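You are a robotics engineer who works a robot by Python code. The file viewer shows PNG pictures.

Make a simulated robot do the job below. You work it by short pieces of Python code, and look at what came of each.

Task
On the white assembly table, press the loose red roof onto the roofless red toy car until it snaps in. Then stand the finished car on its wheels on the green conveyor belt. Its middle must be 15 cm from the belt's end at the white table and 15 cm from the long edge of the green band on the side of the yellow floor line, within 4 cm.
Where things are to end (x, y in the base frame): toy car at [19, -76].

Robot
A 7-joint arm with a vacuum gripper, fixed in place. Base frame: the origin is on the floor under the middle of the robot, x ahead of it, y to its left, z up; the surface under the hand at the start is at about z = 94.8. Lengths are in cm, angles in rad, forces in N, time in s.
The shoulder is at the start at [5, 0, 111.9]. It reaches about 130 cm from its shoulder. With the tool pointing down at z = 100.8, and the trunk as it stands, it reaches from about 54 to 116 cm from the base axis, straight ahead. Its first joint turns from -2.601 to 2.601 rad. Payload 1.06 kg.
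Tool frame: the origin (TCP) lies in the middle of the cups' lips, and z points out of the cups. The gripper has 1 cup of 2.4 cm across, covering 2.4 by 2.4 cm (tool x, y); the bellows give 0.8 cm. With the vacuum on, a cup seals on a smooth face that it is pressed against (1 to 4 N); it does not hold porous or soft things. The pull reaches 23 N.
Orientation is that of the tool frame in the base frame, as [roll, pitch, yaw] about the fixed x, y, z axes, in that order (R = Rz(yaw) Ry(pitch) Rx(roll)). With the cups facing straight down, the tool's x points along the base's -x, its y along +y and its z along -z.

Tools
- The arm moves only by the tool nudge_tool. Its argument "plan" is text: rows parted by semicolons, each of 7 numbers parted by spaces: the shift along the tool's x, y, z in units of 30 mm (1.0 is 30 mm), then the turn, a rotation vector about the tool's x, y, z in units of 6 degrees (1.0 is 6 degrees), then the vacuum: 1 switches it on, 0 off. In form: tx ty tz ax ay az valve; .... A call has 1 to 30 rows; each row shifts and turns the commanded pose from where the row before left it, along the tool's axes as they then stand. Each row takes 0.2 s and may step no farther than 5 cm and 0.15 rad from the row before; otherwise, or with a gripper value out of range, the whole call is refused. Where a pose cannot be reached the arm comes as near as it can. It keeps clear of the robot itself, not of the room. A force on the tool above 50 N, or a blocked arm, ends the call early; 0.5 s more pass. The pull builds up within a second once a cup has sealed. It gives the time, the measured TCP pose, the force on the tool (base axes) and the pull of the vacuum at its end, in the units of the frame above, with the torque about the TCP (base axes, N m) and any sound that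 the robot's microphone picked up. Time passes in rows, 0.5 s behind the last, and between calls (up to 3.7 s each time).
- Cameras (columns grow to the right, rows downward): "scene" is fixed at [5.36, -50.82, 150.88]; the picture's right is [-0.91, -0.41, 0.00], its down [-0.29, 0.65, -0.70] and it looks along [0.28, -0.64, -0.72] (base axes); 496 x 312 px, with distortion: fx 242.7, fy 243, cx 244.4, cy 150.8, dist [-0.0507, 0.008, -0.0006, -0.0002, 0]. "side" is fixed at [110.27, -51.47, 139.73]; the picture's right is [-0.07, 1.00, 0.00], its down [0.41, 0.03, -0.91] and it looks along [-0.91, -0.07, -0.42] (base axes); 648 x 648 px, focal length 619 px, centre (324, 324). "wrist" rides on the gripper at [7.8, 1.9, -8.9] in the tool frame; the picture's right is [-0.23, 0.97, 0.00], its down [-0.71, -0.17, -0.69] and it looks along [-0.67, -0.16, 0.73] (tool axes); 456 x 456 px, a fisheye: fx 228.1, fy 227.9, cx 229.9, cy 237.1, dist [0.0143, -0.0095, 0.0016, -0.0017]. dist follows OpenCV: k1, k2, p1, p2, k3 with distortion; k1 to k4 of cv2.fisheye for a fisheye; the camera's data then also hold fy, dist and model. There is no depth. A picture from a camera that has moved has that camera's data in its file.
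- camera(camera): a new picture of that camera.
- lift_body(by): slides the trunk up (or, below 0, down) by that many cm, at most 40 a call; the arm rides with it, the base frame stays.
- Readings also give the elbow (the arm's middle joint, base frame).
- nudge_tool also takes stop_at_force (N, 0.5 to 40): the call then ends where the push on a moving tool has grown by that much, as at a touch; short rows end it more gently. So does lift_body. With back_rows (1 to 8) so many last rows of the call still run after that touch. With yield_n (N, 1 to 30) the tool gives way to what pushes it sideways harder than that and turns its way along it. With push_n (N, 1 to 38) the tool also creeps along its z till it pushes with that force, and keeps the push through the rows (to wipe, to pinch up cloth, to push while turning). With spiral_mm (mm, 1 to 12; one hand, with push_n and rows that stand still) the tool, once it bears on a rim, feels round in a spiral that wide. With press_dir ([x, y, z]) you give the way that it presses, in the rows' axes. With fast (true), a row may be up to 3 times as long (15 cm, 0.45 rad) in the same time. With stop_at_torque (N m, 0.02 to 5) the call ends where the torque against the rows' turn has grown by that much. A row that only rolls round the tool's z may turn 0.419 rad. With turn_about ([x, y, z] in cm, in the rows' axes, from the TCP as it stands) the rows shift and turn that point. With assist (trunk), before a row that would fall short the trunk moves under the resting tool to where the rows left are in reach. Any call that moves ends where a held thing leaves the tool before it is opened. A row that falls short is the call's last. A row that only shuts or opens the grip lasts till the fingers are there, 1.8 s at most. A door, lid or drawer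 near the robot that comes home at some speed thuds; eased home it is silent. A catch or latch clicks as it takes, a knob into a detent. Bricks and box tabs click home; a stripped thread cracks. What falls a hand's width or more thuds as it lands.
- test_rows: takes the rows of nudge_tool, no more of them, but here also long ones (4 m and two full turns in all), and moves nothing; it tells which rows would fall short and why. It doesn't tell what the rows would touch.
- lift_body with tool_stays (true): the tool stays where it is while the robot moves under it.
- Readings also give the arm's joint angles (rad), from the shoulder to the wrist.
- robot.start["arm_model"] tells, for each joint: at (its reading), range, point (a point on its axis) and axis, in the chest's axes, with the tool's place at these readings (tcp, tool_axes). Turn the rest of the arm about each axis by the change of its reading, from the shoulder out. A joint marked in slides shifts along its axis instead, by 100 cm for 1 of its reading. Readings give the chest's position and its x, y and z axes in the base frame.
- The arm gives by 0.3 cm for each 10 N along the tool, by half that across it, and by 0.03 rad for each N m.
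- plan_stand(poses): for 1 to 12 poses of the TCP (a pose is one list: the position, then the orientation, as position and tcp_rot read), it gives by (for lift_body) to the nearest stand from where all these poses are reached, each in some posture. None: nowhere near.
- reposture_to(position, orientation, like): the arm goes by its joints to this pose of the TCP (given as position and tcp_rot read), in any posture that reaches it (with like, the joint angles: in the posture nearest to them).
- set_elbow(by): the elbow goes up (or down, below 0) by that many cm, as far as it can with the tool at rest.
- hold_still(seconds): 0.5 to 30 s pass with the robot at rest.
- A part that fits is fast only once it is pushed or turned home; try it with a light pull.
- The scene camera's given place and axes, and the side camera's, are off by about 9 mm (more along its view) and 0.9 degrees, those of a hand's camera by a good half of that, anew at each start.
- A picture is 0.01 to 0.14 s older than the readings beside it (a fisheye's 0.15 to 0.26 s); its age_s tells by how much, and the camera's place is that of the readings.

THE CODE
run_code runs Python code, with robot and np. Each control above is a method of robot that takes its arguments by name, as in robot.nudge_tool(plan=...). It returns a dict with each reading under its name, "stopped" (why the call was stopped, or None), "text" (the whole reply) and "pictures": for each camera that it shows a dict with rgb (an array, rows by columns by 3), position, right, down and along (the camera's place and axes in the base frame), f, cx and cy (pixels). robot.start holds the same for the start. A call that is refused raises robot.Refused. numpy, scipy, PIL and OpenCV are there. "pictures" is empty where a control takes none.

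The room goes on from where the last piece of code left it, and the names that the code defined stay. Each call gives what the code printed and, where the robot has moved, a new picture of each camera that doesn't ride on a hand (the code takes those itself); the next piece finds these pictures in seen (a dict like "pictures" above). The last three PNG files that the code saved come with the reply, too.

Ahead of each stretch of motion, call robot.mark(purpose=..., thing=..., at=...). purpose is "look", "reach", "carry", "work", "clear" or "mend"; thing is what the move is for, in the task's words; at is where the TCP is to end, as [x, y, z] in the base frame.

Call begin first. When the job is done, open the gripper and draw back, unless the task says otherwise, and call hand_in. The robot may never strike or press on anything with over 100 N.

Request:
begin()

```text
The code runs in /workdir/runs/start0.
t: 0.0
position: [41.68, -66.26, 118.83]
tcp_rot: [-3.141, 0.0, 3.14]
ft_force: [-0.1, -0.5, -0.6]
wrist_torque: [0.04, 0.03, 0.04]
pull: 0.0
joint angles: [1.065, 1.904, 0.164, 0.157, 0.0, -1.904, -1.065]
elbow: [37.19, -57.89, 134.82]
trunk travel left (down, up): [-61.4, 9.6]
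chest position: [-0.09, -0.05, 111.82]
chest axes: [[1.0, 0.0002, 0.0], [-0.0002, 1.0, 0.0001], [0.0, -0.0001, 1.0]]
at 0 s; pictures: scene, side
```

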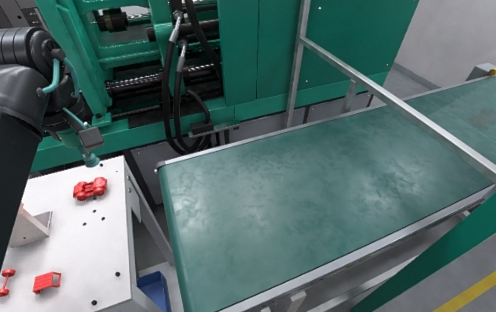

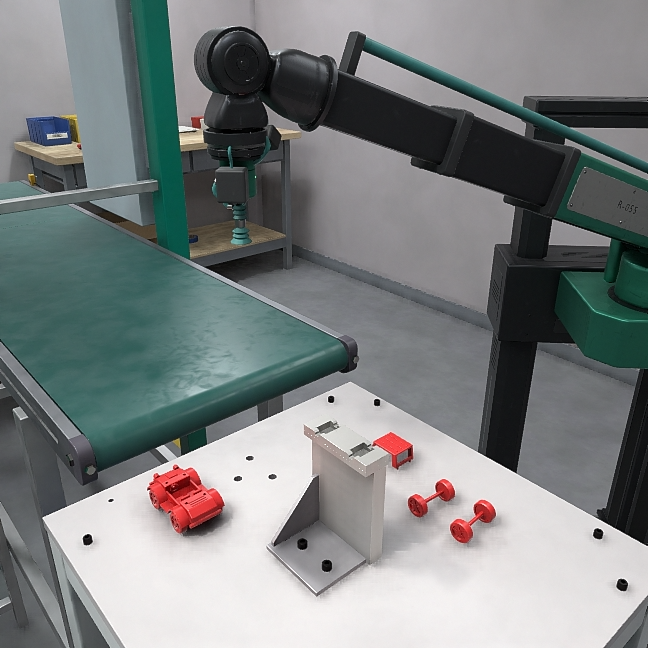

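```python
import cv2, json
from PIL import Image
print({k:(v if k!='pictures' else list(v)) for k,v in robot.start.items()})
P={}
for c in ['scene','side','wrist']:
    r=robot.camera(camera=c)
    P[c]=r['pictures'][c]
    print(c,{k:v for k,v in P[c].items() if k!='rgb'})
def crop(p,x0,y0,x1,y1,s,name):
    im=Image.fromarray(np.asarray(p['rgb']).astype(np.uint8)).crop((x0,y0,x1,y1)).resize((int((x1-x0)*s),int((y1-y0)*s)),Image.BICUBIC)
    im.save(name)
crop(P['wrist'],0,0,456,456,2,'w.png')
crop(P['side'],120,380,520,620,3,'s.png')
crop(P['scene'],0,0,496,312,3,'c.png')
```

```text
{'stopped': None, 'text': 't: 0.0\nposition: [41.68, -66.26, 118.83]\ntcp_rot: [-3.141, 0.0, 3.14]\nft_force: [-0.1, -0.5, -0.6]\nwrist_torque: [0.04, 0.03, 0.04]\npull: 0.0\njoint angles: [1.065, 1.904, 0.164, 0.157, 0.0, -1.904, -1.065]\nelbow: [37.19, -57.89, 134.82]\ntrunk travel left (down, up): [-61.4, 9.6]\nchest position: [-0.09, -0.05, 111.82]\nchest axes: [[1.0, 0.0002, 0.0], [-0.0002, 1.0, 0.0001], [0.0, -0.0001, 1.0]]', 't': 0.0, 'position': [41.68, -66.26, 118.83], 'tcp_rot': [-3.141, 0.0, 3.14], 'ft_force': [-0.1, -0.5, -0.6], 'wrist_torque': [0.04, 0.03, 0.04], 'pull': 0.0, 'joint angles': [1.065, 1.904, 0.164, 0.157, 0.0, -1.904, -1.065], 'elbow': [37.19, -57.89, 134.82], 'trunk travel left (down, up)': [-61.4, 9.6], 'chest position': [-0.09, -0.05, 111.82], 'chest axes': [[1.0, 0.0002, 0.0], [-0.0002, 1.0, 0.0001], [0.0, -0.0001, 1.0]], 'pictures': ['scene', 'wrist', 'side'], 'arm_model': {'at': [1.06395, 1.90433, 0.16441, 0.15691, 0.0, -1.90415, -1.06413], 'range': [[-2.56563, 2.56563], [0.66323, 2.40855], [0.0, 0.31416], [0.0, 0.31416], [-2.86234, 2.86234], [-2.00713, 2.00713], [-3.00197, 3.00197]], 'point': [[5.0, 0.01, -12.99], [5.0, 0.01, 0.01], [29.06, -43.32, 17.18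], [37.17, -57.93, 22.96], [37.17, -57.93, 22.96], [41.76, -66.19, 26.24], [41.76, -66.19, 19.74]], 'axis': [[0.0, -0.0001, -1.0], [-0.8743, -0.4854, 0.0001], [0.4587, -0.8261, 0.3273], [0.4587, -0.8261, 0.3273], [0.4587, -0.8261, 0.3273], [-0.8743, -0.4854, 0.0001], [0.0, -0.0001, -1.0]], 'slides': [False, False, True, True, False, False, False], 'tcp': [41.76, -66.19, 6.94], 'tool_axes': [[-1.0, -0.0002, 0.0], [-0.0002, 1.0, -0.0001], [0.0, -0.0001, -1.0]]}}
scene {'position': array([  5.36, -50.82, 150.88]), 'right': array([-0.9132, -0.4074,  0.    ]), 'down': array([-0.292 ,  0.6544, -0.6974]), 'along': array([ 0.2842, -0.6369, -0.7166]), 'f': 242.7, 'cx': 244.4, 'cy': 150.8, 'fy': 243.0, 'dist': array([-0.0507,  0.008 , -0.0006, -0.0002,  0.    ]), 'model': 'radial', 'age_s': 0.04}
side {'position': array([110.27, -51.47, 139.73]), 'right': array([-0.0731,  0.9973,  0.    ]), 'down': array([ 0.4141,  0.0304, -0.9097]), 'along': array([-0.9073, -0.0665, -0.4153]), 'f': 618.6, 'cx': 324.0, 'cy': 324.0, 'age_s': 0.033}
wrist {'position': array([ 33.96, -64.24, 127.82]), 'right': array([ 2.365e-01,  9.716e-01, -6.000e-04]), 'down': array([ 0.7087, -0.1721,  0.6841]), 'along': array([ 0.6647, -0.1622, -0.7293]), 'f': 228.1, 'cx': 229.9, 'cy': 237.1, 'fy': 227.9, 'dist': array([ 0.0143, -0.0095,  0.0016, -0.0017]), 'model': 'fisheye', 'age_s': 0.175}
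at 0 s; pictures: w.png, s.png, c.png
```

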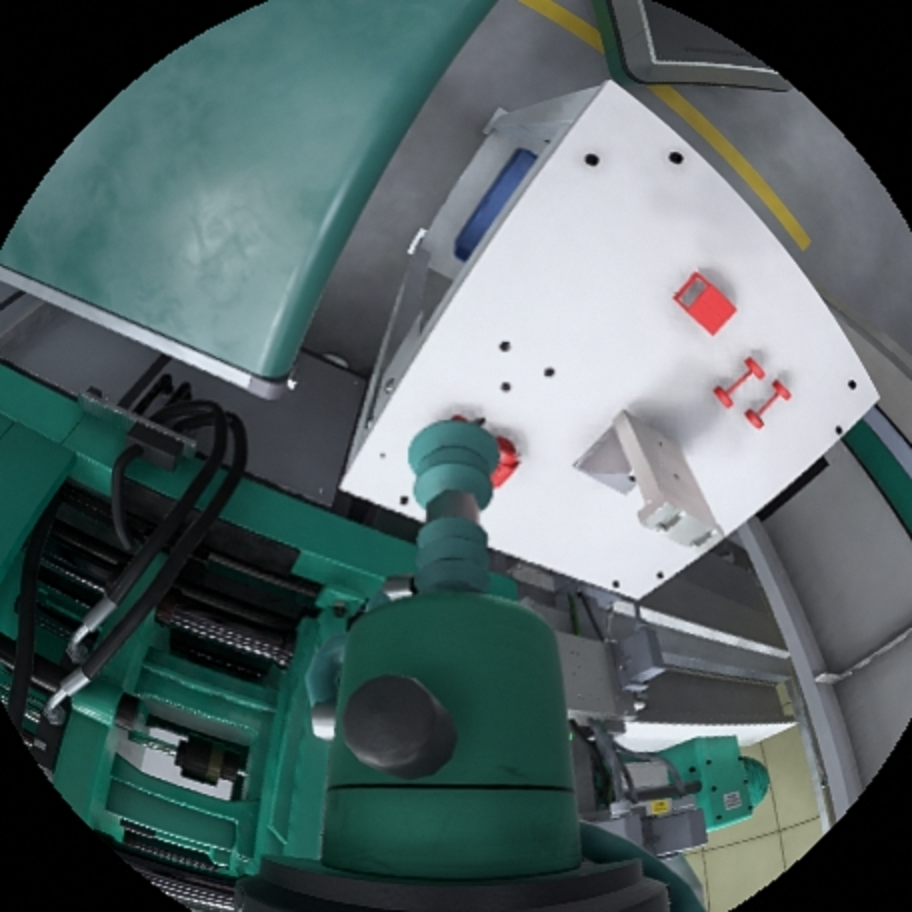

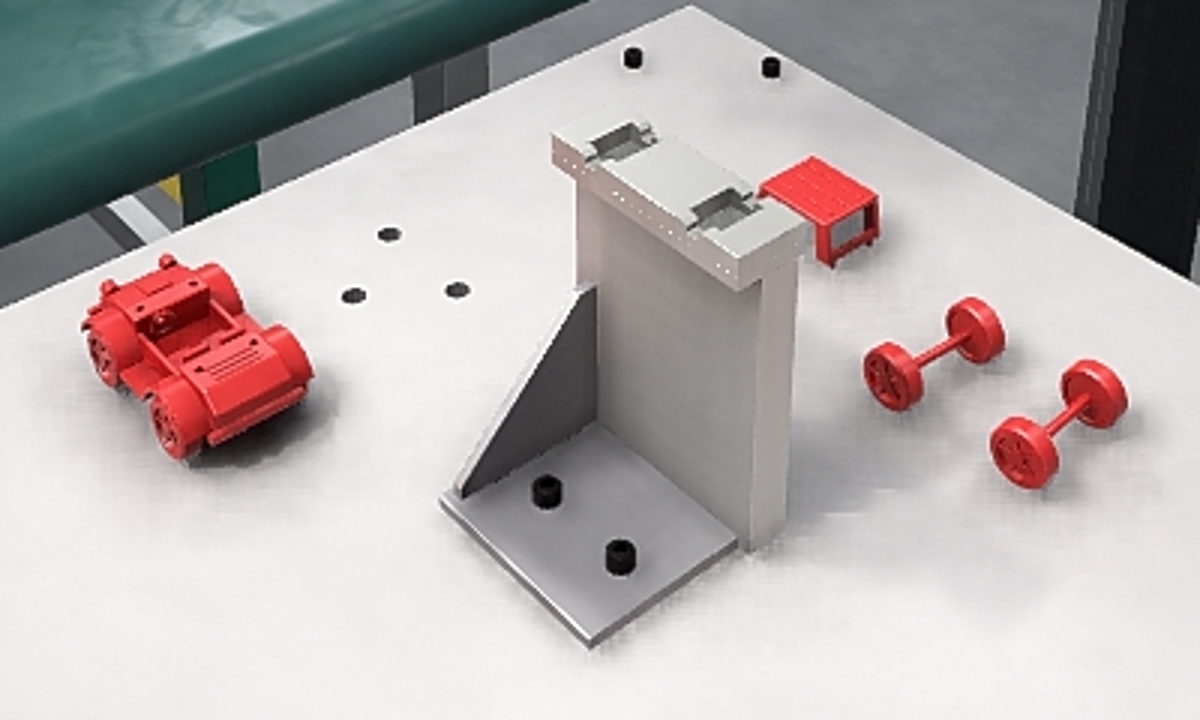

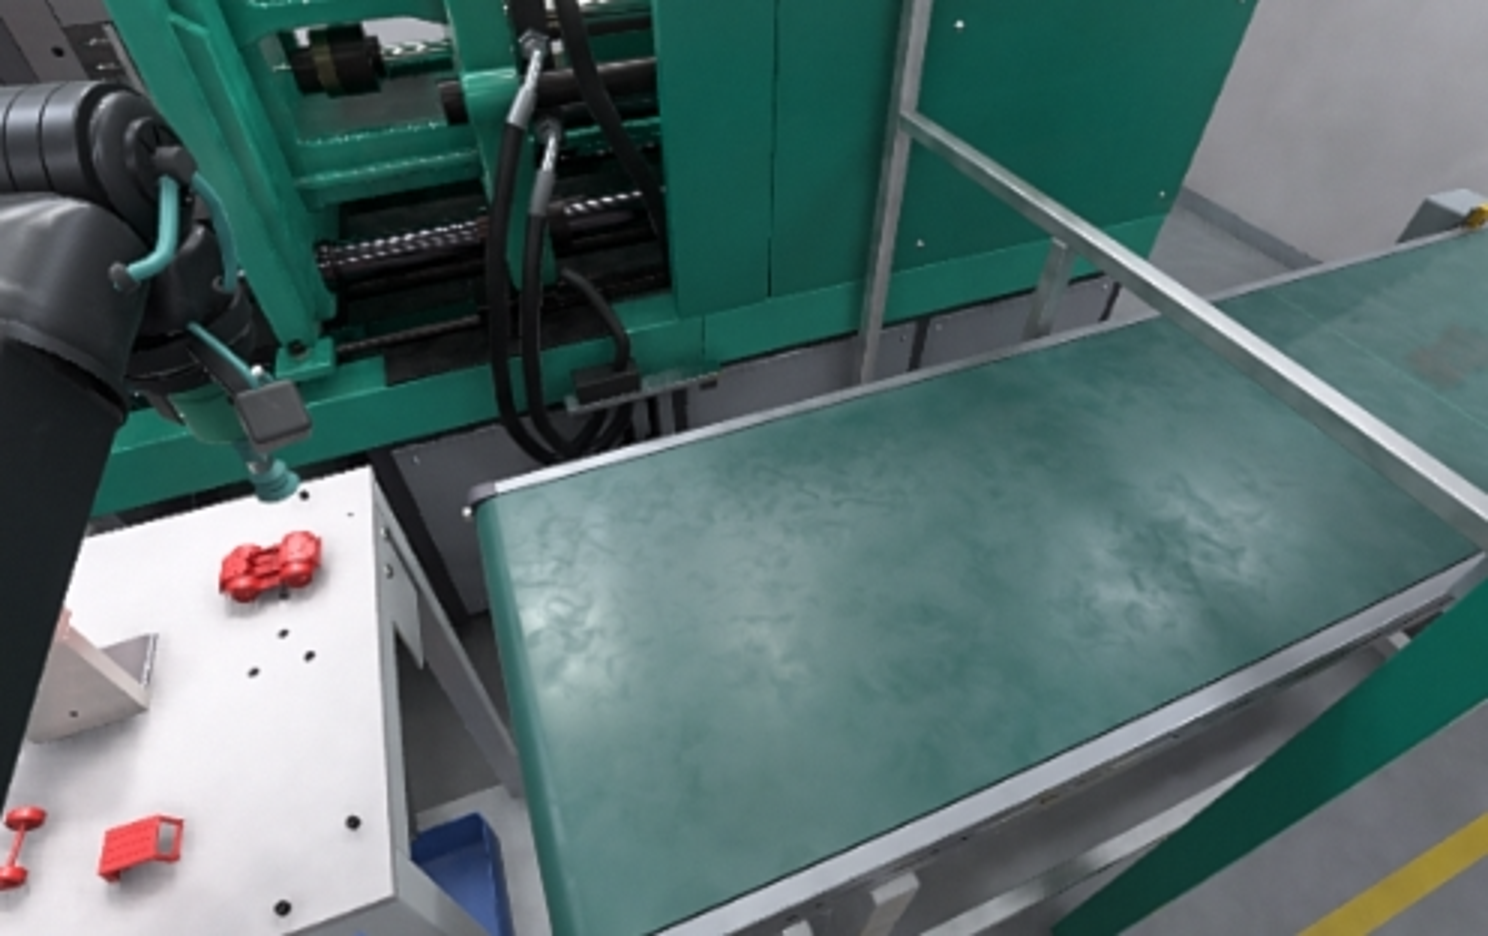

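```python
def avg(cam,n=8):
    ims=[]
    for i in range(n):
        p=robot.camera(camera=cam)['pictures'][cam]
        ims.append(np.asarray(p['rgb']).astype(float))
    p=dict(p); p['rgb']=np.mean(ims,0); p['sd']=np.std(ims,0).mean()
    return p
A={c:avg(c,6) for c in ['scene','side','wrist']}
print({c:A[c]['sd'] for c in A})
def crop(p,x0,y0,x1,y1,s,name=None,gain=1.0,grid=0):
    a=np.clip(np.asarray(p['rgb'])[y0:y1,x0:x1]*gain,0,255).astype(np.float32)
    im=cv2.resize(a,None,fx=s,fy=s,interpolation=cv2.INTER_CUBIC)
    im=np.clip(im,0,255).astype(np.uint8).copy()
    if grid:
        for x in range((x0//grid+1)*grid,x1,grid):
            X=int((x-x0+.5)*s); cv2.line(im,(X,0),(X,8),(0,0,255),1); cv2.putText(im,str(x),(X-12,20),0,0.4,(0,0,255),1)
        for y in range((y0//grid+1)*grid,y1,grid):
            Y=int((y-y0+.5)*s); cv2.line(im,(0,Y),(8,Y),(0,0,255),1); cv2.putText(im,str(y),(10,Y+4),0,0.4,(0,0,255),1)
    if name: Image.fromarray(im).save(name)
    return im
crop(A['side'],140,452,236,542,11,'a.png',grid=10)
crop(A['side'],362,422,426,480,15,'b.png',grid=10)
i1=crop(A['scene'],66,166,116,210,14,grid=10);i2=crop(A['scene'],22,260,72,304,14,grid=10)
Image.fromarray(np.hstack([i1,i2])).save('c.png')
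```

```text
{'scene': np.float64(0.6625515922094357), 'side': np.float64(0.6620246014716481), 'wrist': np.float64(4.478553026448092)}
at 0 s; pictures: a.png, b.png, c.png
```

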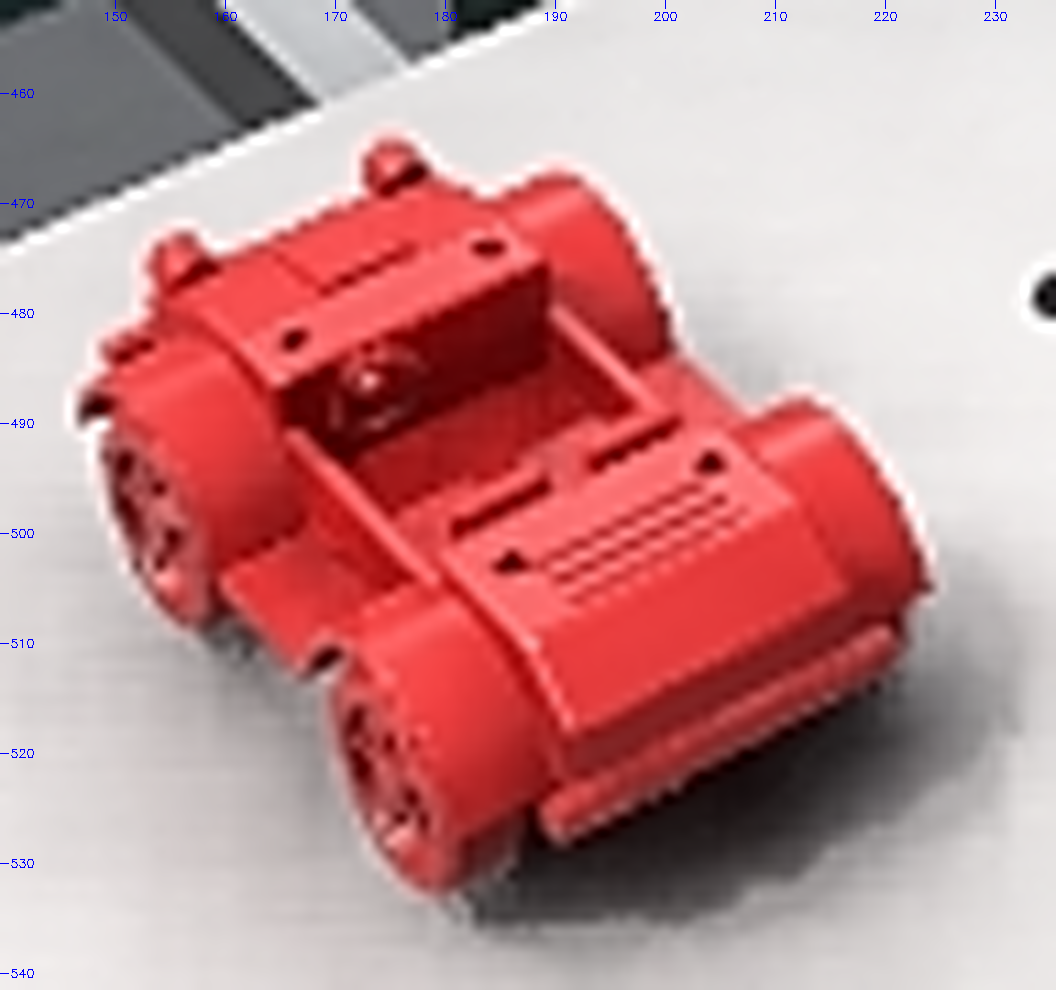

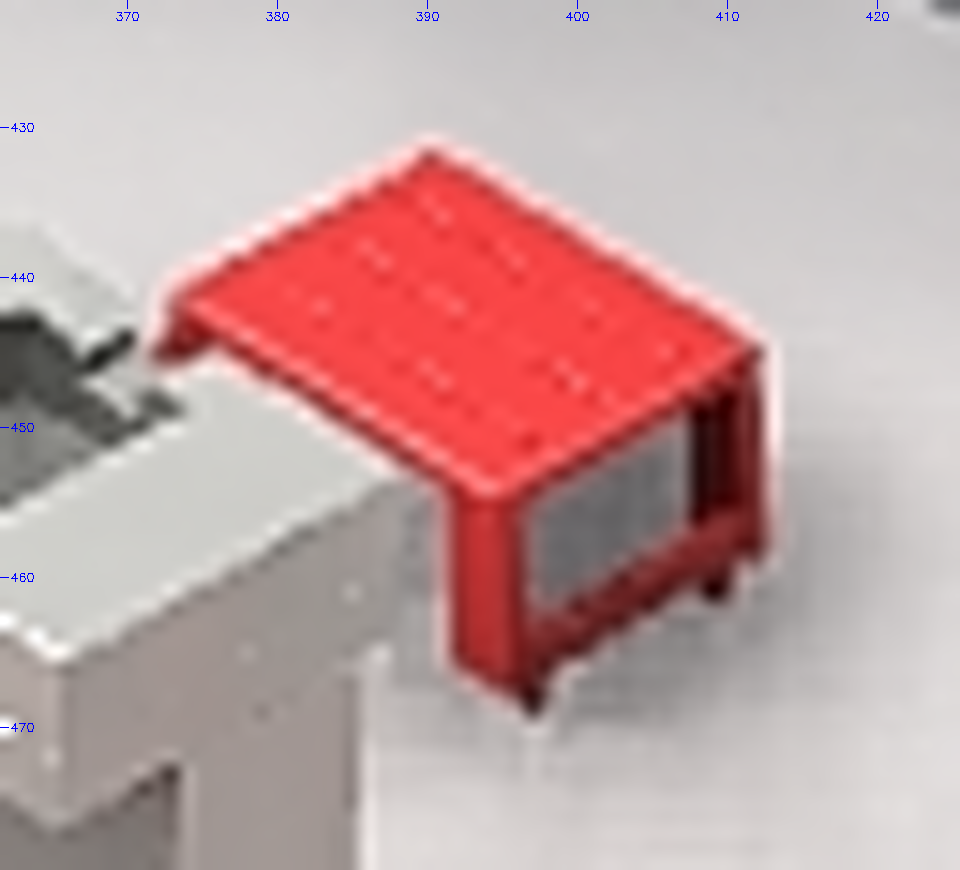

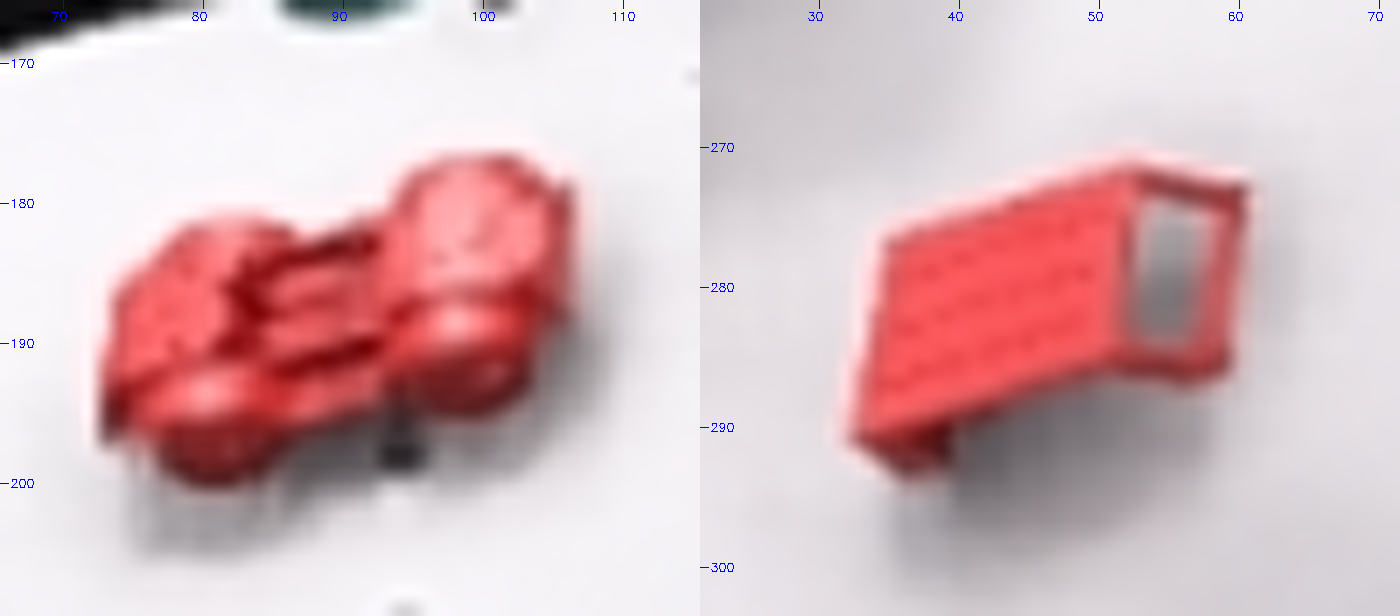

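```python
from scipy.spatial.transform import Rotation as Rot
from scipy.optimize import least_squares
from scipy import ndimage as ndi
def camR(p):
    R=np.array([p['right'],p['down'],p['along']],float).T
    u,s,vt=np.linalg.svd(R); return u@vt
def proj_c(p,Xc):
    Xc=np.atleast_2d(Xc); m=p.get('model'); fy=p.get('fy',p['f'])
    if m=='fisheye':
        r=np.hypot(Xc[:,0],Xc[:,1]); th=np.arctan2(r,Xc[:,2]); k=p['dist']
        td=th*(1+k[0]*th**2+k[1]*th**4+k[2]*th**6+k[3]*th**8)
        x=Xc[:,0]/np.maximum(r,1e-9)*td; y=Xc[:,1]/np.maximum(r,1e-9)*td
    else:
        x=Xc[:,0]/Xc[:,2]; y=Xc[:,1]/Xc[:,2]
        if m=='radial':
            k1,k2,p1,p2,k3=p['dist']; r2=x*x+y*y; d=1+k1*r2+k2*r2**2+k3*r2**3
            x,y=x*d+2*p1*x*y+p2*(r2+2*x*x), y*d+p1*(r2+2*y*y)+2*p2*x*y
    return np.stack([p['f']*x+p['cx'],fy*y+p['cy']],1)
def proj(p,X,R=None,t=None):
    if R is None: R=camR(p); t=np.array(p['position'])
    return proj_c(p,(np.atleast_2d(X)-t)@R)
def ray_c(p,uv):
    m=p.get('model'); fy=p.get('fy',p['f'])
    x=(uv[0]-p['cx'])/p['f']; y=(uv[1]-p['cy'])/fy
    if m=='fisheye':
        td=np.hypot(x,y); th=td;k=p['dist']
        for i in range(30): th=td/(1+k[0]*th**2+k[1]*th**4+k[2]*th**6+k[3]*th**8)
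        return np.array([x/td*np.sin(th),y/td*np.sin(th),np.cos(th)])
    if m=='radial':
        K=np.array([[p['f'],0,p['cx']],[0,fy,p['cy']],[0,0,1]])
        x,y=cv2.undistortPointsIter(np.array([[uv]],float),K,np.array(p['dist']),None,None,(3,50,1e-9))[0,0] if hasattr(cv2,'undistortPointsIter') else cv2.undistortPoints(np.array([[uv]],float),K,np.array(p['dist']))[0,0]
    d=np.array([x,y,1.]); return d/np.linalg.norm(d)
def onz(p,uv,z,R=None,t=None):
    if R is None: R=camR(p); t=np.array(p['position'])
    d=R@ray_c(p,uv); return t+d*(z-t[2])/d[2]
def tri(obs):
    M=np.zeros((3,3));b=np.zeros(3)
    for p,uv in obs:
        d=camR(p)@ray_c(p,uv); Q=np.eye(3)-np.outer(d,d); M+=Q;b+=Q@np.array(p['position'])
    X=np.linalg.solve(M,b); return X,[np.round(proj(p,X)[0]-uv,1) for p,uv in obs]
def blob(p,uv,r=5):
    g=np.asarray(p['rgb']).astype(float).mean(2)
    u,v=int(round(uv[0])),int(round(uv[1]))
    for it in range(2):
        w=g[v-r:v+r+1,u-r:u+r+1]
        bg=np.median(np.r_[w[0],w[-1],w[:,0],w[:,-1]])
        d=np.clip(bg-w-0.2*(bg-w.min()),0,None)
        yy,xx=np.mgrid[v-r:v+r+1,u-r:u+r+1]
        c=np.array([(d*xx).sum(),(d*yy).sum()])/d.sum()
        u,v=int(round(c[0])),int(round(c[1]))
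    return c
F={'h1':dict(side=(249.5,458),scene=(103,218.5),wrist=(252,173)),
'h2':dict(side=(238,478.5),scene=(94,211),wrist=(253,193)),
'h3':dict(side=(272,476.5),scene=(84,224),wrist=(274,186)),
'h4':dict(side=(110.5,500),scene=(116.5,171),wrist=(191,227.5)),
'b1':dict(side=(331,399),scene=(117.5,274),wrist=(295.5,80)),
'b2':dict(side=(377,402),scene=(94,302.5),wrist=(337.5,78.5)),
'b3':dict(side=(87,540),scene=(101,165),wrist=(202,250)),
'b4':dict(side=(598,533),wrist=(426,192)),
'b5':dict(side=(622,584),wrist=(419,214.5))}
for k,f in F.items():
    for c in f: f[c]=blob(A[c],f[c],8 if c=='side' else (3 if k in('h4','b3') else 5))
    print(k,{c:np.round(f[c],1) for c in f},*tri([(A[c],f[c]) for c in f]))
print('corner',tri([(A['side'],(350.5,381.5)),(A['scene'],(130.5,298)),(A['wrist'],(305,40))]))
print('corner',tri([(A['side'],(42.5,517)),(A['scene'],(123,155)),(A['wrist'],(170,243))]))
print('cup',proj(A['side'],[41.68,-66.26,118.83]),proj(A['scene'],[41.68,-66.26,118.83]),proj(A['wrist'],[41.68,-66.26,118.83]))
crop(A['wrist'],160,20,450,310,4,'a.png',grid=20)
crop(A['side'],200,140,290,260,8,'b.png',grid=10)
crop(A['scene'],50,110,140,190,11,'c.png',grid=10)
```

```text
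h1 {'side': array([249.1, 457.7]), 'scene': array([102.7, 218.1]), 'wrist': array([251.9, 172.7])} [ 51.11573982 -64.37406207  94.83736524] [array([2.6, 1.1]), array([ 2.1, -2.4]), array([ 2.6, -0.3])]
h2 {'side': array([237.4, 478.2]), 'scene': array([ 94. , 210.7]), 'wrist': array([252.5, 192.9])} [ 54.94879989 -64.99709735  94.83409823] [array([2.8, 1.2]), array([ 2. , -2.4]), array([ 2.4, -0.3])]
h3 {'side': array([271.9, 476.3]), 'scene': array([ 84.1, 223.7]), 'wrist': array([274.2, 185.7])} [ 54.32325263 -61.15388322  94.82964292] [array([2.9, 1.2]), array([ 2.2, -2.5]), array([ 2.4, -0.3])]
h4 {'side': array([110.4, 500. ]), 'scene': array([116.4, 171. ]), 'wrist': array([190.9, 227.2])} [ 59.60556092 -77.83848929  94.89447695] [array([2.9, 1.2]), array([ 1.2, -2. ]), array([ 1.8, -0.6])]
b1 {'side': array([330. , 398.4]), 'scene': array([117.3, 273.8]), 'wrist': array([295.5,  79.5])} [ 37.55386918 -55.60741901  95.09545877] [array([2.6, 1.2]), array([ 2.6, -3.3]), array([ 3.1, -0.4])]
b2 {'side': array([378. , 400.1]), 'scene': array([ 93.9, 302.4]), 'wrist': array([337.6,  78.5])} [ 37.81691019 -49.20237172  95.21707123] [array([1.7, 1.5]), array([ 3.1, -3.5]), array([ 3.9, -0.4])]
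b3 {'side': array([ 87.2, 539.3]), 'scene': array([100.4, 164.1]), 'wrist': array([201.6, 249.7])} [ 65.7804214  -77.65756481  95.28650467] [array([3.3, 1.3]), array([ 1.5, -1.8]), array([ 1.8, -0.1])]
b4 {'side': array([597.7, 533.4]), 'wrist': array([425.7, 191.9])} [ 60.83835695 -27.65605098  95.0094833 ] [array([ 0., -0.]), array([-0., -0.])]
b5 {'side': array([621.8, 584.6]), 'wrist': array([422.8, 218.2])} [ 67.57889791 -27.4282927   95.82773172] [array([ 5. , -3.7]), array([-2.1, -0.3])]
corner (array([ 31.87716417, -53.082919  ,  94.59002437]), [array([1.8, 1.3]), array([ 2.4, -3.4]), array([ 3.4, -0.6])])
corner (array([ 62.65416216, -83.77535228,  94.85471113]), [array([3.7, 1.5]), array([ 0.9, -1.8]), array([ 1.2, -0.4])])
cup [[240.22378369 239.31149631]] [[ 95.89195497 159.83405993]] [[227.39979727 230.8100236 ]]
at 0 s; pictures: a.png, b.png, c.png
```

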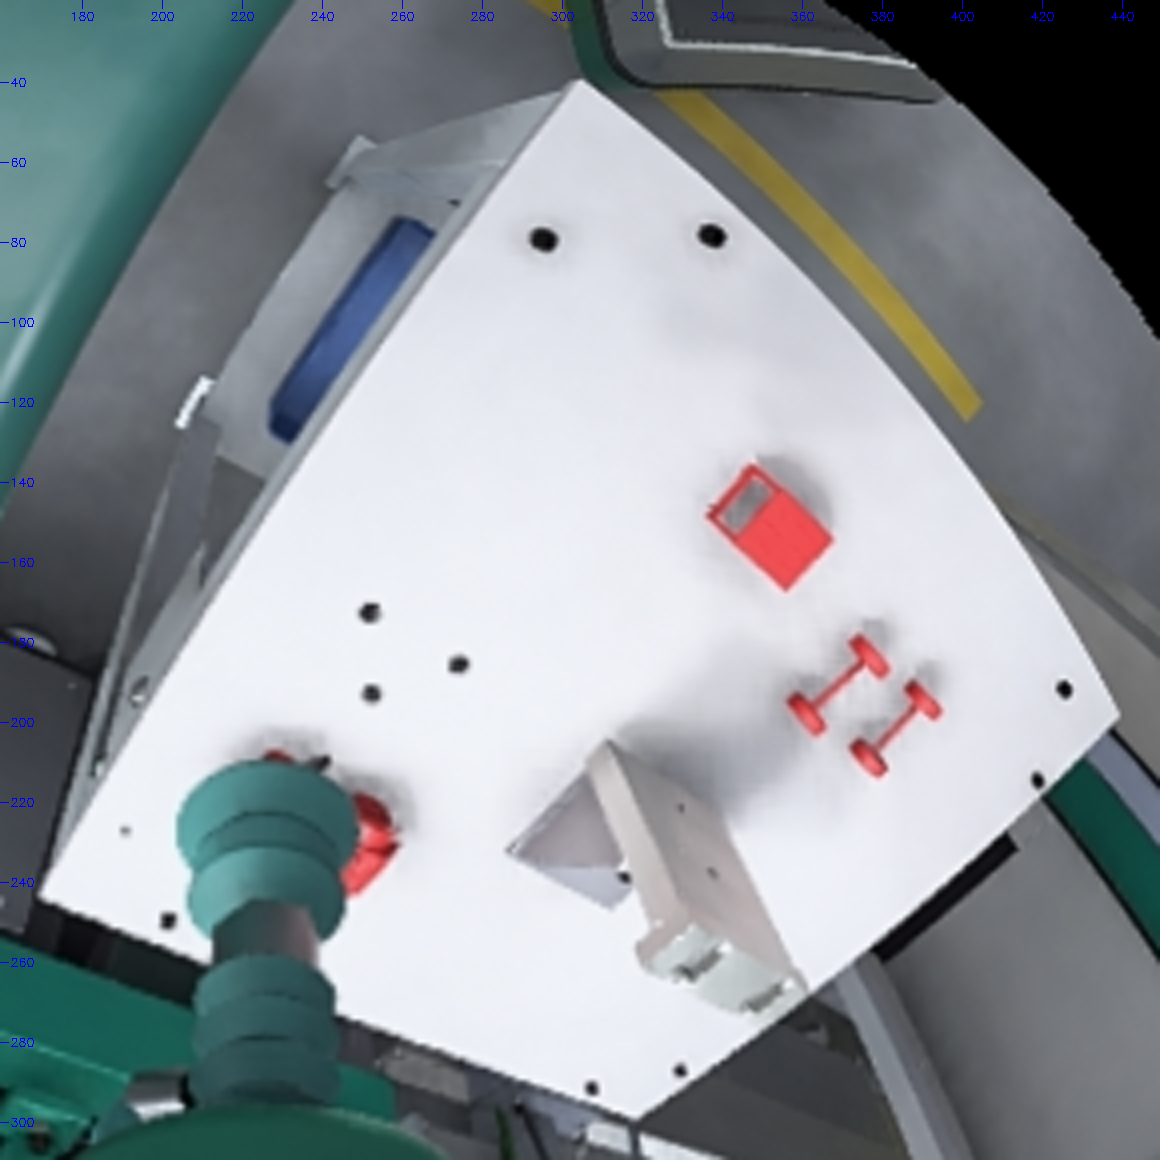

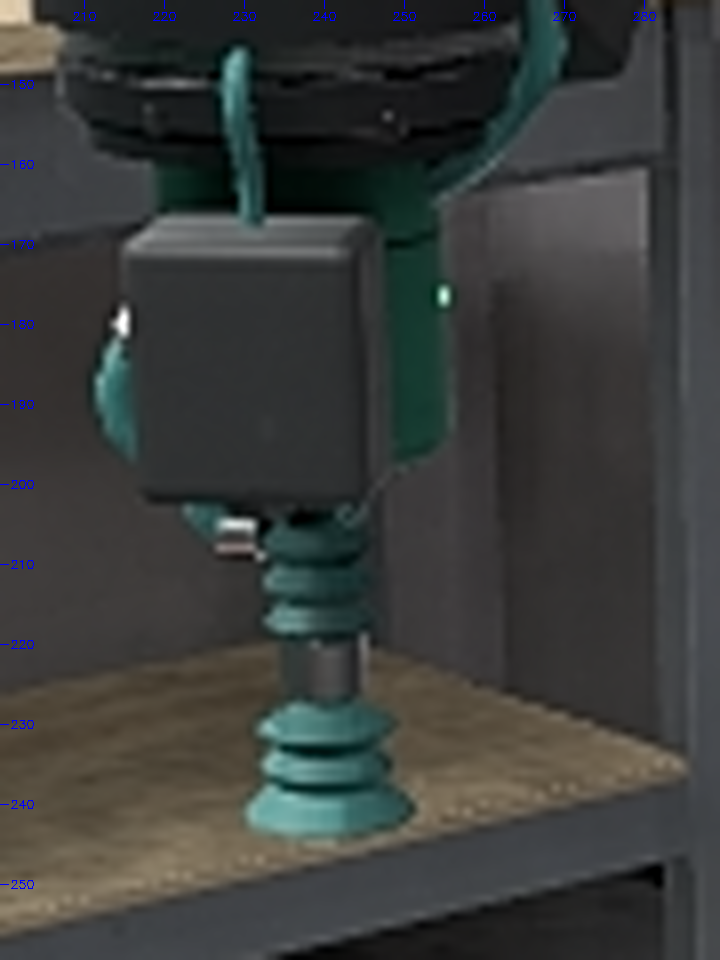

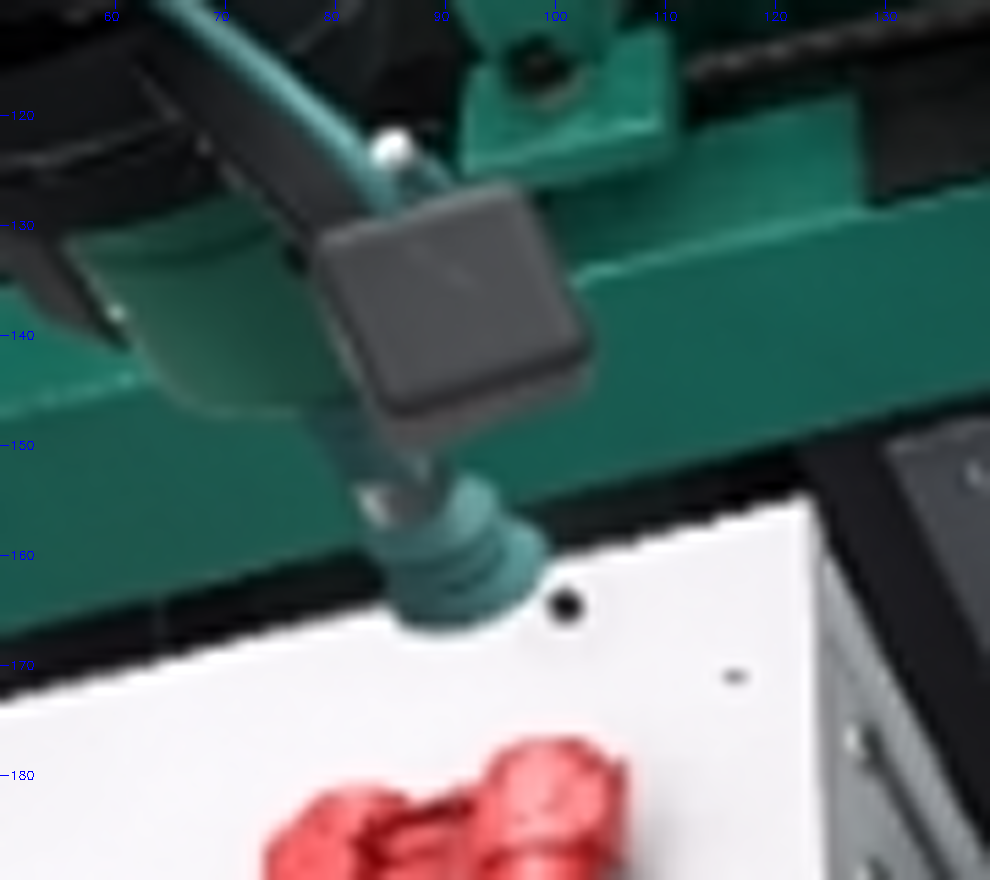

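```python
F['b2']['side']=blob(A['side'],(377,402),5)
F['b5']['wrist']=blob(A['wrist'],(419,214.5),3)
F['b4']['wrist']=blob(A['wrist'],(425.5,192),4)
print(F['b2'],F['b5'])
print('roof',[ (np.round(a,2),b) for a,b in [
 tri([(A['side'],(390.2,431.3)),(A['scene'],(51.3,285)),(A['wrist'],(355,142.5))]),
 tri([(A['side'],(372.8,441.2)),(A['scene'],(52.3,271.3)),(A['wrist'],(344,154.5))]),
 tri([(A['side'],(394.5,454.6)),(A['scene'],(35,276.5)),(A['wrist'],(356,167.2))]),
 tri([(A['side'],(412.3,444.3)),(A['scene'],(32.3,290.7)),(A['wrist'],(367.7,154.2))])]])
for z in (98,98.5,99):
    print(z,[np.round(onz(A['side'],uv,z),2) for uv in [(166.1,482.4),(183.9,473.9),(185.9,502.7),(204,493.5)]])
crop(A['wrist'],328,126,378,176,18,'a.png',grid=10)
crop(A['side'],0,300,400,600,3,'b.png',grid=20)
```

```text
{'side': array([376.74305587, 401.93553653]), 'scene': array([ 93.85179392, 302.35963447]), 'wrist': array([337.61522138,  78.49992373])} {'side': array([621.80964948, 584.57825378]), 'wrist': array([419.59331975, 215.43397716])}
roof [(array([ 47.52, -47.7 ,  96.91]), [array([3.1, 1.3]), array([ 3.2, -3.5]), array([ 2.6, -0.5])]), (array([ 49.55, -49.68,  96.9 ]), [array([4.1, 0.7]), array([ 3.7, -2.9]), array([2.1, 0.6])]), (array([ 52.05, -47.3 ,  96.91]), [array([3.5, 1.1]), array([ 3.9, -3. ]), array([2.5, 0.3])]), (array([ 49.93, -45.2 ,  96.93]), [array([3.2, 1. ]), array([ 4.1, -3.1]), array([2.6, 0.5])])]
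98 [array([ 59.89, -71.64,  98.  ]), array([ 58.39, -70.18,  98.  ]), array([ 62.8 , -68.73,  98.  ]), array([ 61.31, -67.27,  98.  ])]
98.5 [array([ 60.49, -71.4 ,  98.5 ]), array([ 59.01, -69.96,  98.5 ]), array([ 63.37, -68.52,  98.5 ]), array([ 61.9 , -67.08,  98.5 ])]
99 [array([ 61.1 , -71.16,  99.  ]), array([ 59.63, -69.73,  99.  ]), array([ 63.94, -68.31,  99.  ]), array([ 62.49, -66.89,  99.  ])]
at 0 s; pictures: a.png, b.png
```

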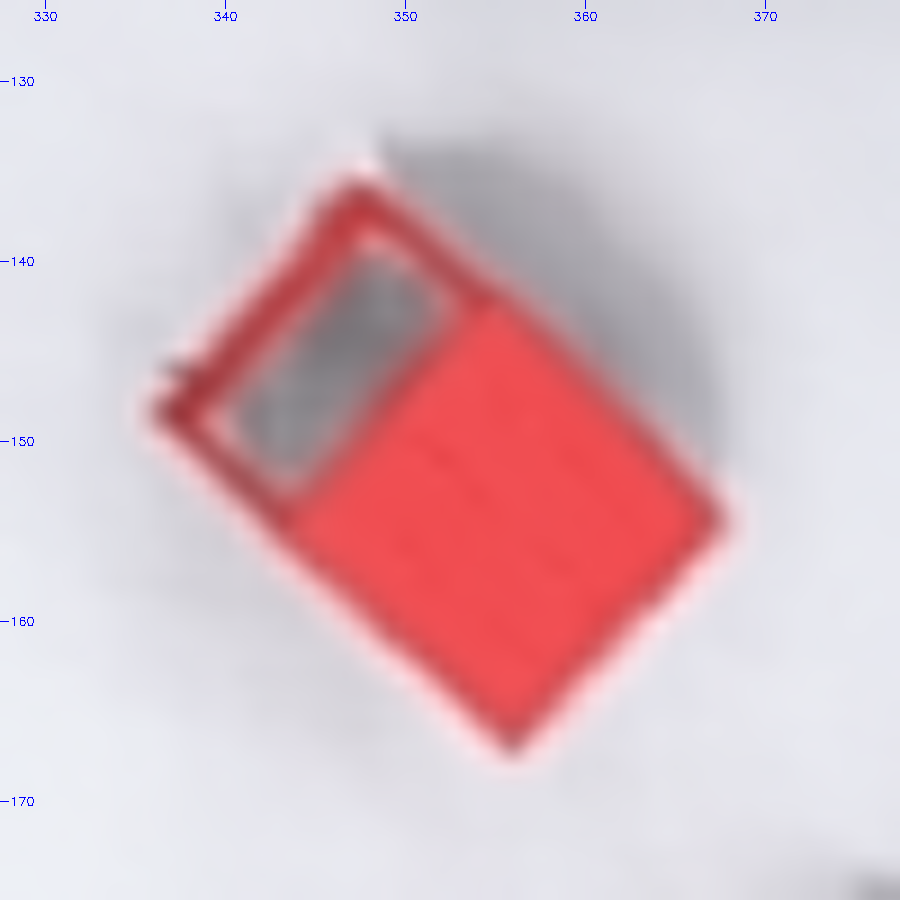

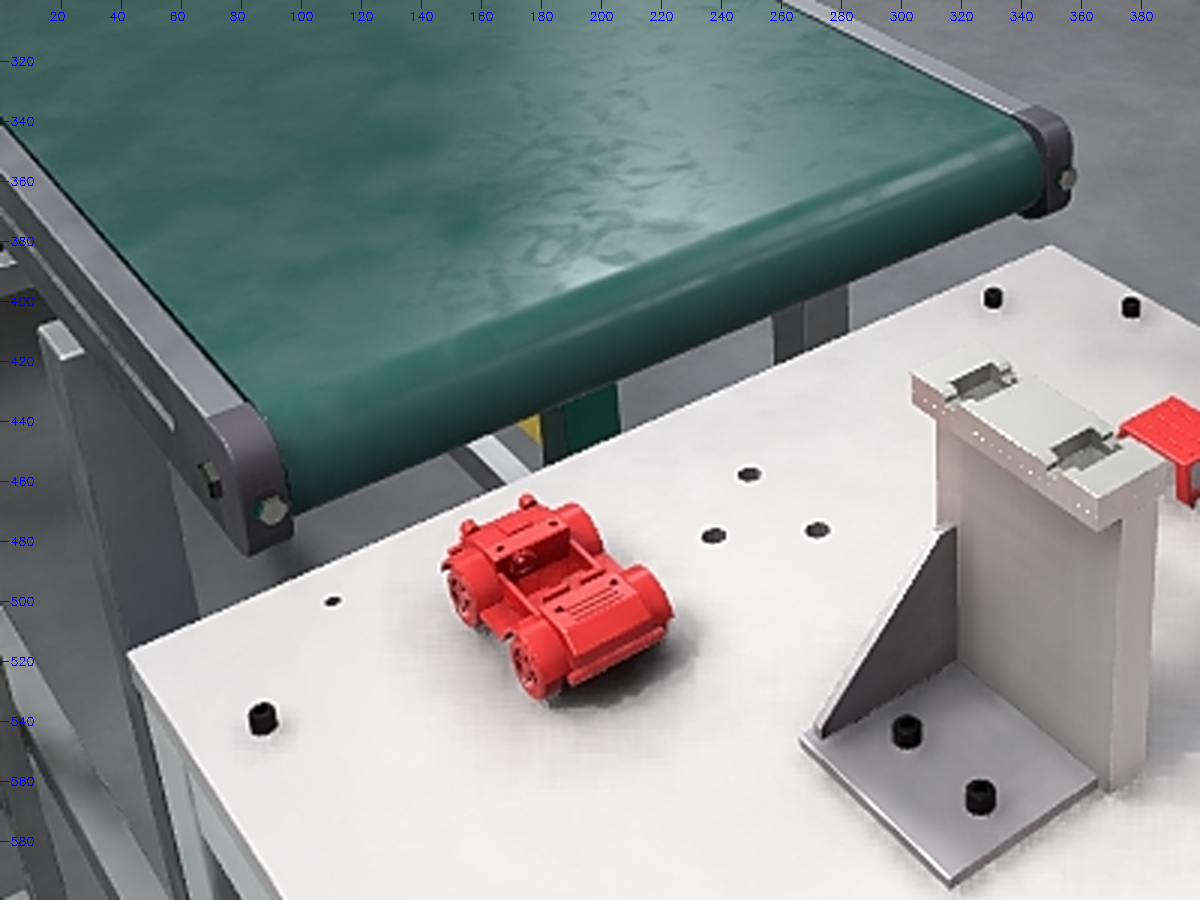

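```python
def pose(r): return Rot.from_euler('xyz',r['tcp_rot']).as_matrix(), np.array(r['position'],float)
R0,t0=pose(robot.start)
Rm0=R0.T@camR(A['wrist']); tm0=R0.T@(A['wrist']['position']-t0)
print(Rm0.T,tm0)
V={0:dict(R=R0,t=t0,pics=A)}
OBS=[]  # (cam,view,name,uv,sigma)
for k,f in F.items():
    for c in f: OBS.append((c,0,k,np.array(f[c]),0.15 if k[0]=='h' else 0.25))
for c,uv in dict(side=(350.0,381.3),scene=(130.5,298),wrist=(304.8,39.3)).items(): OBS.append((c,0,'c1',np.array(uv),0.8))
for c,uv in dict(side=(42.3,517),scene=(123,154.6),wrist=(169,243.5)).items(): OBS.append((c,0,'c2',np.array(uv),0.8))
OBS+= [('side',0,'TCP',np.array([240.7,241.6]),0.5),('scene',0,'TCP',np.array([91.8,161.3]),0.7)]
for n,a,b,c in [('rFR',(390.2,431.3),(51.3,285),(355,142.5)),('rFL',(372.8,441.2),(52.3,271.3),(344,154.5)),('rRL',(394.5,454.6),(35,276.5),(356,167.4)),('rRR',(412.3,444.3),(32.3,290.7),(367.9,154.4))]:
    OBS+=[('side',0,n,np.array(a),.5),('scene',0,n,np.array(b),.6),('wrist',0,n,np.array(c),.5)]
def bundle(OBS,V,zprior,verbose=True,extra=None):
    names=sorted({o[2] for o in OBS if o[2]!='TCP'}); vs=sorted(V)
    def unpack(x):
        C={}
        for i,c in enumerate(['side','scene']):
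            C[c]=(Rot.from_rotvec(x[6*i:6*i+3]).as_matrix()@camR(A[c]),A[c]['position']+x[6*i+3:6*i+6])
        C['mount']=(Rot.from_rotvec(x[12:15]).as_matrix()@Rm0,tm0+x[15:18])
        T={v:(Rot.from_rotvec(x[18+6*i:21+6*i]).as_matrix()@V[v]['R'],V[v]['t']+x[21+6*i:24+6*i]) for i,v in enumerate(vs)}
        o=18+6*len(vs); L={n:x[o+3*i:o+3*i+3] for i,n in enumerate(names)}
        return C,T,L
    def res(x,show=False):
        C,T,L=unpack(x); r=[]
        for c,v,n,uv,s in OBS:
            R,t=campose(C,T,c,v)
            X=T[v][1] if n=='TCP' else (T[v][0]@L[n]+T[v][1] if n.startswith('T_') else L[n])
            e=proj(A[c],X,R,t)[0]-uv; r.append(e/s)
            if show and np.abs(e/s).max()>1.5: print('  ',c,v,n,np.round(e,2))
        r+=[x[0:3]/.012,x[3:6]/.7,x[6:9]/.012,x[9:12]/.7,x[12:15]/.007,x[15:18]/.4]
        for i in range(len(vs)): r+=[x[18+6*i:21+6*i]/.0012,x[21+6*i:24+6*i]/.03]
        for n,(z,s) in zprior.items():
            if n in L: r.append([(L[n][2]-z)/s])
        if extra: r.append(extra(C,T,L))
        return np.concatenate(r)
    x0=np.zeros(18+6*len(vs)+3*len(names))
    for i,n in enumerate(names): x0[18+6*len(vs)+3*i:][:3]=LM.get(n,[0,0,1.] if n.startswith('T_') else [55,-60,96.])
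    s=least_squares(res,x0,x_scale='jac',loss='soft_l1',f_scale=2)
    res(s.x,verbose); C,T,L=unpack(s.x)
    sd=np.sqrt(np.diag(np.linalg.pinv(s.jac.T@s.jac)))
    if verbose:
        print('cost',s.cost,len(s.fun)-len(x0)); print(np.round(s.x[:18].reshape(3,6),4)); 
        for i,n in enumerate(names): print(n,np.round(L[n],2),np.round(sd[18+6*len(vs)+3*i:][:3],2))
    return C,T,L
def campose(C,T,c,v):
    if c!='wrist': return C[c]
    return T[v][0]@C['mount'][0], T[v][0]@C['mount'][1]+T[v][1]
LM={}
ZP={'h1':(94.8,.1)}
def flat(C,T,L): return np.array([(L[n][2]-L['h1'][2])/s for n,s in [('h2',.01),('h3',.01),('h4',.02),('c1',.05),('c2',.05)]]+[(L[n][2]-L['b1'][2])/.03 for n in ['b2','b3','b4','b5']])
C,T,LM=bundle(OBS,V,ZP,extra=flat)
rc=np.mean([LM[n] for n in ['rFR','rFL','rRL','rRR']],0); print(rc)
```

```text
[[-2.34949675e-01  9.72007536e-01  2.09722234e-06]
 [-7.08997776e-01 -1.71374558e-01 -6.84070840e-01]
 [-6.64921652e-01 -1.60723708e-01  7.29415578e-01]] [ 7.72320737  2.00237385 -8.99118829]
cost 13.653410014332731 55
[[ 4.700e-03 -1.500e-03  2.600e-03  4.880e-02  7.630e-02  4.477e-01]
 [-1.550e-02  1.000e-03 -2.000e-04 -3.104e-01 -1.764e-01 -1.626e-01]
 [-1.500e-03  4.100e-03  2.300e-03  3.977e-01  1.045e-01 -3.118e-01]]
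b1 [ 37.07 -55.87  95.19] [0.19 0.11 0.1 ]
b2 [ 37.4  -49.5   95.19] [0.21 0.13 0.1 ]
b3 [ 65.47 -78.08  95.19] [0.25 0.15 0.1 ]
b4 [ 60.54 -27.33  95.17] [0.3  0.23 0.1 ]
b5 [ 67.03 -27.25  95.21] [0.32 0.24 0.1 ]
c1 [ 31.34 -53.38  94.82] [0.22 0.14 0.1 ]
c2 [ 62.38 -84.33  94.83] [0.26 0.17 0.1 ]
h1 [ 50.68 -64.68  94.83] [0.2  0.1  0.09]
h2 [ 54.53 -65.3   94.83] [0.21 0.1  0.09]
h3 [ 53.89 -61.44  94.83] [0.21 0.11 0.09]
h4 [ 59.27 -78.25  94.83] [0.23 0.13 0.09]
rFL [ 49.06 -49.96  96.95] [0.23 0.13 0.11]
rFR [ 47.06 -47.96  97.05] [0.23 0.13 0.11]
rRL [ 51.58 -47.55  96.99] [0.24 0.14 0.11]
rRR [ 49.45 -45.43  97.02] [0.24 0.14 0.11]
[ 49.28965571 -47.7240652   97.00372944]
at 0 s; pictures: none, as the robot has not moved
```

```python
def tri2(obs):
    M=np.zeros((3,3));b=np.zeros(3)
    for c,v,uv in obs:
        R,t=campose(C,T,c,v); d=R@ray_c(A[c],uv); Q=np.eye(3)-np.outer(d,d); M+=Q;b+=Q@t
    X=np.linalg.solve(M,b); return np.round(X,2),[np.round(proj(A[c],X,*campose(C,T,c,v))[0]-uv,1) for c,v,uv in obs]
print('fix pocket1',tri2([('side',0,(326,426)),('wrist',0,(334,260))]))
print('fix pocket2',tri2([('side',0,(360,449)),('wrist',0,(351,268))]))
print('belt bolt',tri2([('side',0,(90,469)),('scene',0,(155.5,170.3)),('wrist',0,(146,192))]))
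def Rz_tool(dyaw): return Rot.from_euler('z',dyaw,degrees=True).as_matrix()@np.diag([-1.,1,-1])
CMD=[Rz_tool(0),t0.copy()]
def rows_for(poses,valve,start=None):
    R,t=start or CMD; out=[]
    for i,(R2,t2) in enumerate(poses):
        d=R.T@(np.array(t2)-t)/3; w=np.degrees(Rot.from_matrix(R.T@R2).as_rotvec())/6
        vv=valve[i] if hasattr(valve,'__len__') else valve
        out.append(' '.join('%.5f'%a for a in [*d,*w])+' %d'%vv); R,t=R2,np.array(t2,float)
    return '; '.join(out)
def path(ctrl,R2,n,ease=True):
    R,t=CMD; pts=[t]+[np.array(c,float) for c in ctrl]
    def bez(s):
        q=list(pts)
        while len(q)>1: q=[a*(1-s)+b*s for a,b in zip(q[:-1],q[1:])]
        return q[0]
    ss=np.linspace(0,1,400); B=np.array([bez(s) for s in ss]); L=np.r_[0,np.cumsum(np.linalg.norm(np.diff(B,axis=0),axis=1))]+ss*1e-9
    w=Rot.from_matrix(R.T@R2).as_rotvec(); out=[]
    for i in range(1,n+1):
        u=i/n; e=(0.3*u+0.7*(3*u*u-2*u**3)) if ease else u
        out.append((R@Rot.from_rotvec(w*e).as_matrix(),bez(np.interp(e*L[-1],L,ss))))
    return out
def go(poses,valve,**kw):
    r=robot.nudge_tool(plan=rows_for(poses,valve),**kw)
    if not r['stopped']: CMD[0],CMD[1]=poses[-1][0],np.array(poses[-1][1],float)
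    print(r['text']); return r
RW=Rz_tool(-31)
p1=path([[49.3,-47.7,112],[49.3,-47.7,103.5]],RW,10)
print(robot.test_rows(plan=rows_for(p1+[(RW,[49.3,-47.7,96.5]),(RW,[49.3,-47.7,108]),(RW,[60,-70,108]),(RW,[60,-70,98]),(RW,[60,-70,116]),(RW,[19,-76,116]),(RW,[19,-76,106])],0))['text'])
```

```text
fix pocket1 (array([ 61.1 , -54.71, 106.92]), [array([ 0.8, -0.2]), array([-0.5,  0.1])])
fix pocket2 (array([ 64.28, -51.35, 106.82]), [array([ 1.5, -0.5]), array([-0.9,  0.1])])
belt bolt (array([ 50.72, -84.89,  92.03]), [array([-1.9, -0.7]), array([-0.5,  0.5]), array([-0. , -0.6])])
every row is in reach
at 0 s; pictures: scene, side
```

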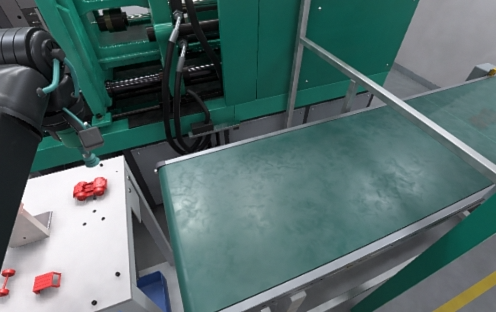

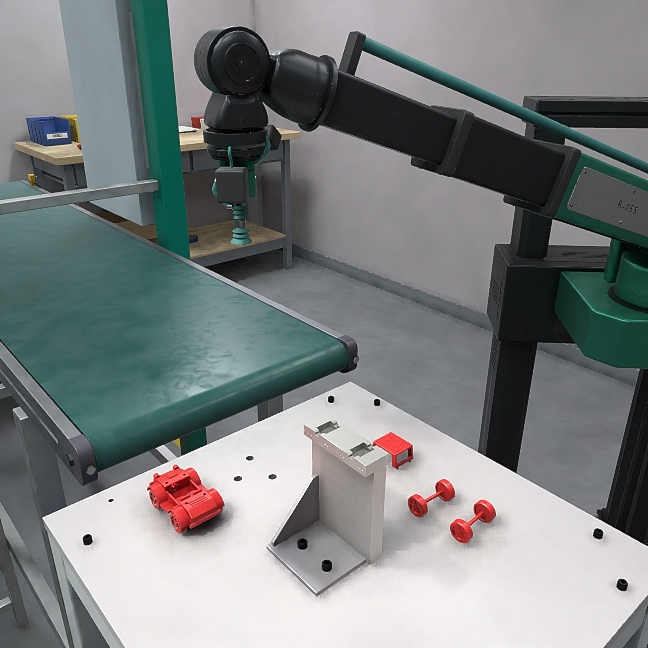

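```python
robot.mark(purpose='reach',thing='loose red roof',at=[49.3,-47.7,97.0])
p1=path([[49.3,-47.7,111],[49.3,-47.7,102.5]],RW,11)
r=go(p1,0)
def snap(v,n=8):
    pics={c:avg(c,n if c=='wrist' else 3) for c in ['scene','side','wrist']}
    rr=robot.camera(camera='side')
    R,t=pose(rr if 'position' in rr else r); V[v]=dict(R=R,t=t,pics=pics,cmd=(CMD[0].copy(),CMD[1].copy())); print(v,t,CMD[1]); return pics
B=snap(1)
crop(B['wrist'],0,0,456,456,2.5,'a.png',grid=20)
crop(B['side'],350,370,430,480,9,'b.png',grid=10)
```

```text
t: 2.6
position: [49.27, -47.69, 102.47]
tcp_rot: [-3.137, 0.004, 2.603]
ft_force: [-0.5, -0.6, 0.1]
wrist_torque: [0.01, 0.02, 0.01]
pull: 0.0
joint angles: [0.822, 1.721, 0.093, 0.086, -0.002, -1.717, -0.284]
elbow: [42.43, -40.29, 120.22]
joints allow a turn about the tool's z of: [3.142, -2.618]
trunk travel left (down, up): [-61.4, 9.6]
chest position: [-0.08, -0.05, 111.82]
chest axes: [[1.0, 0.0, 0.0], [0.0, 1.0, 0.0001], [0.0, -0.0001, 1.0]]
1 [ 49.27 -47.69 102.47] [ 49.3 -47.7 102.5]
at 3 s; pictures: scene, side, a.png, b.png
```

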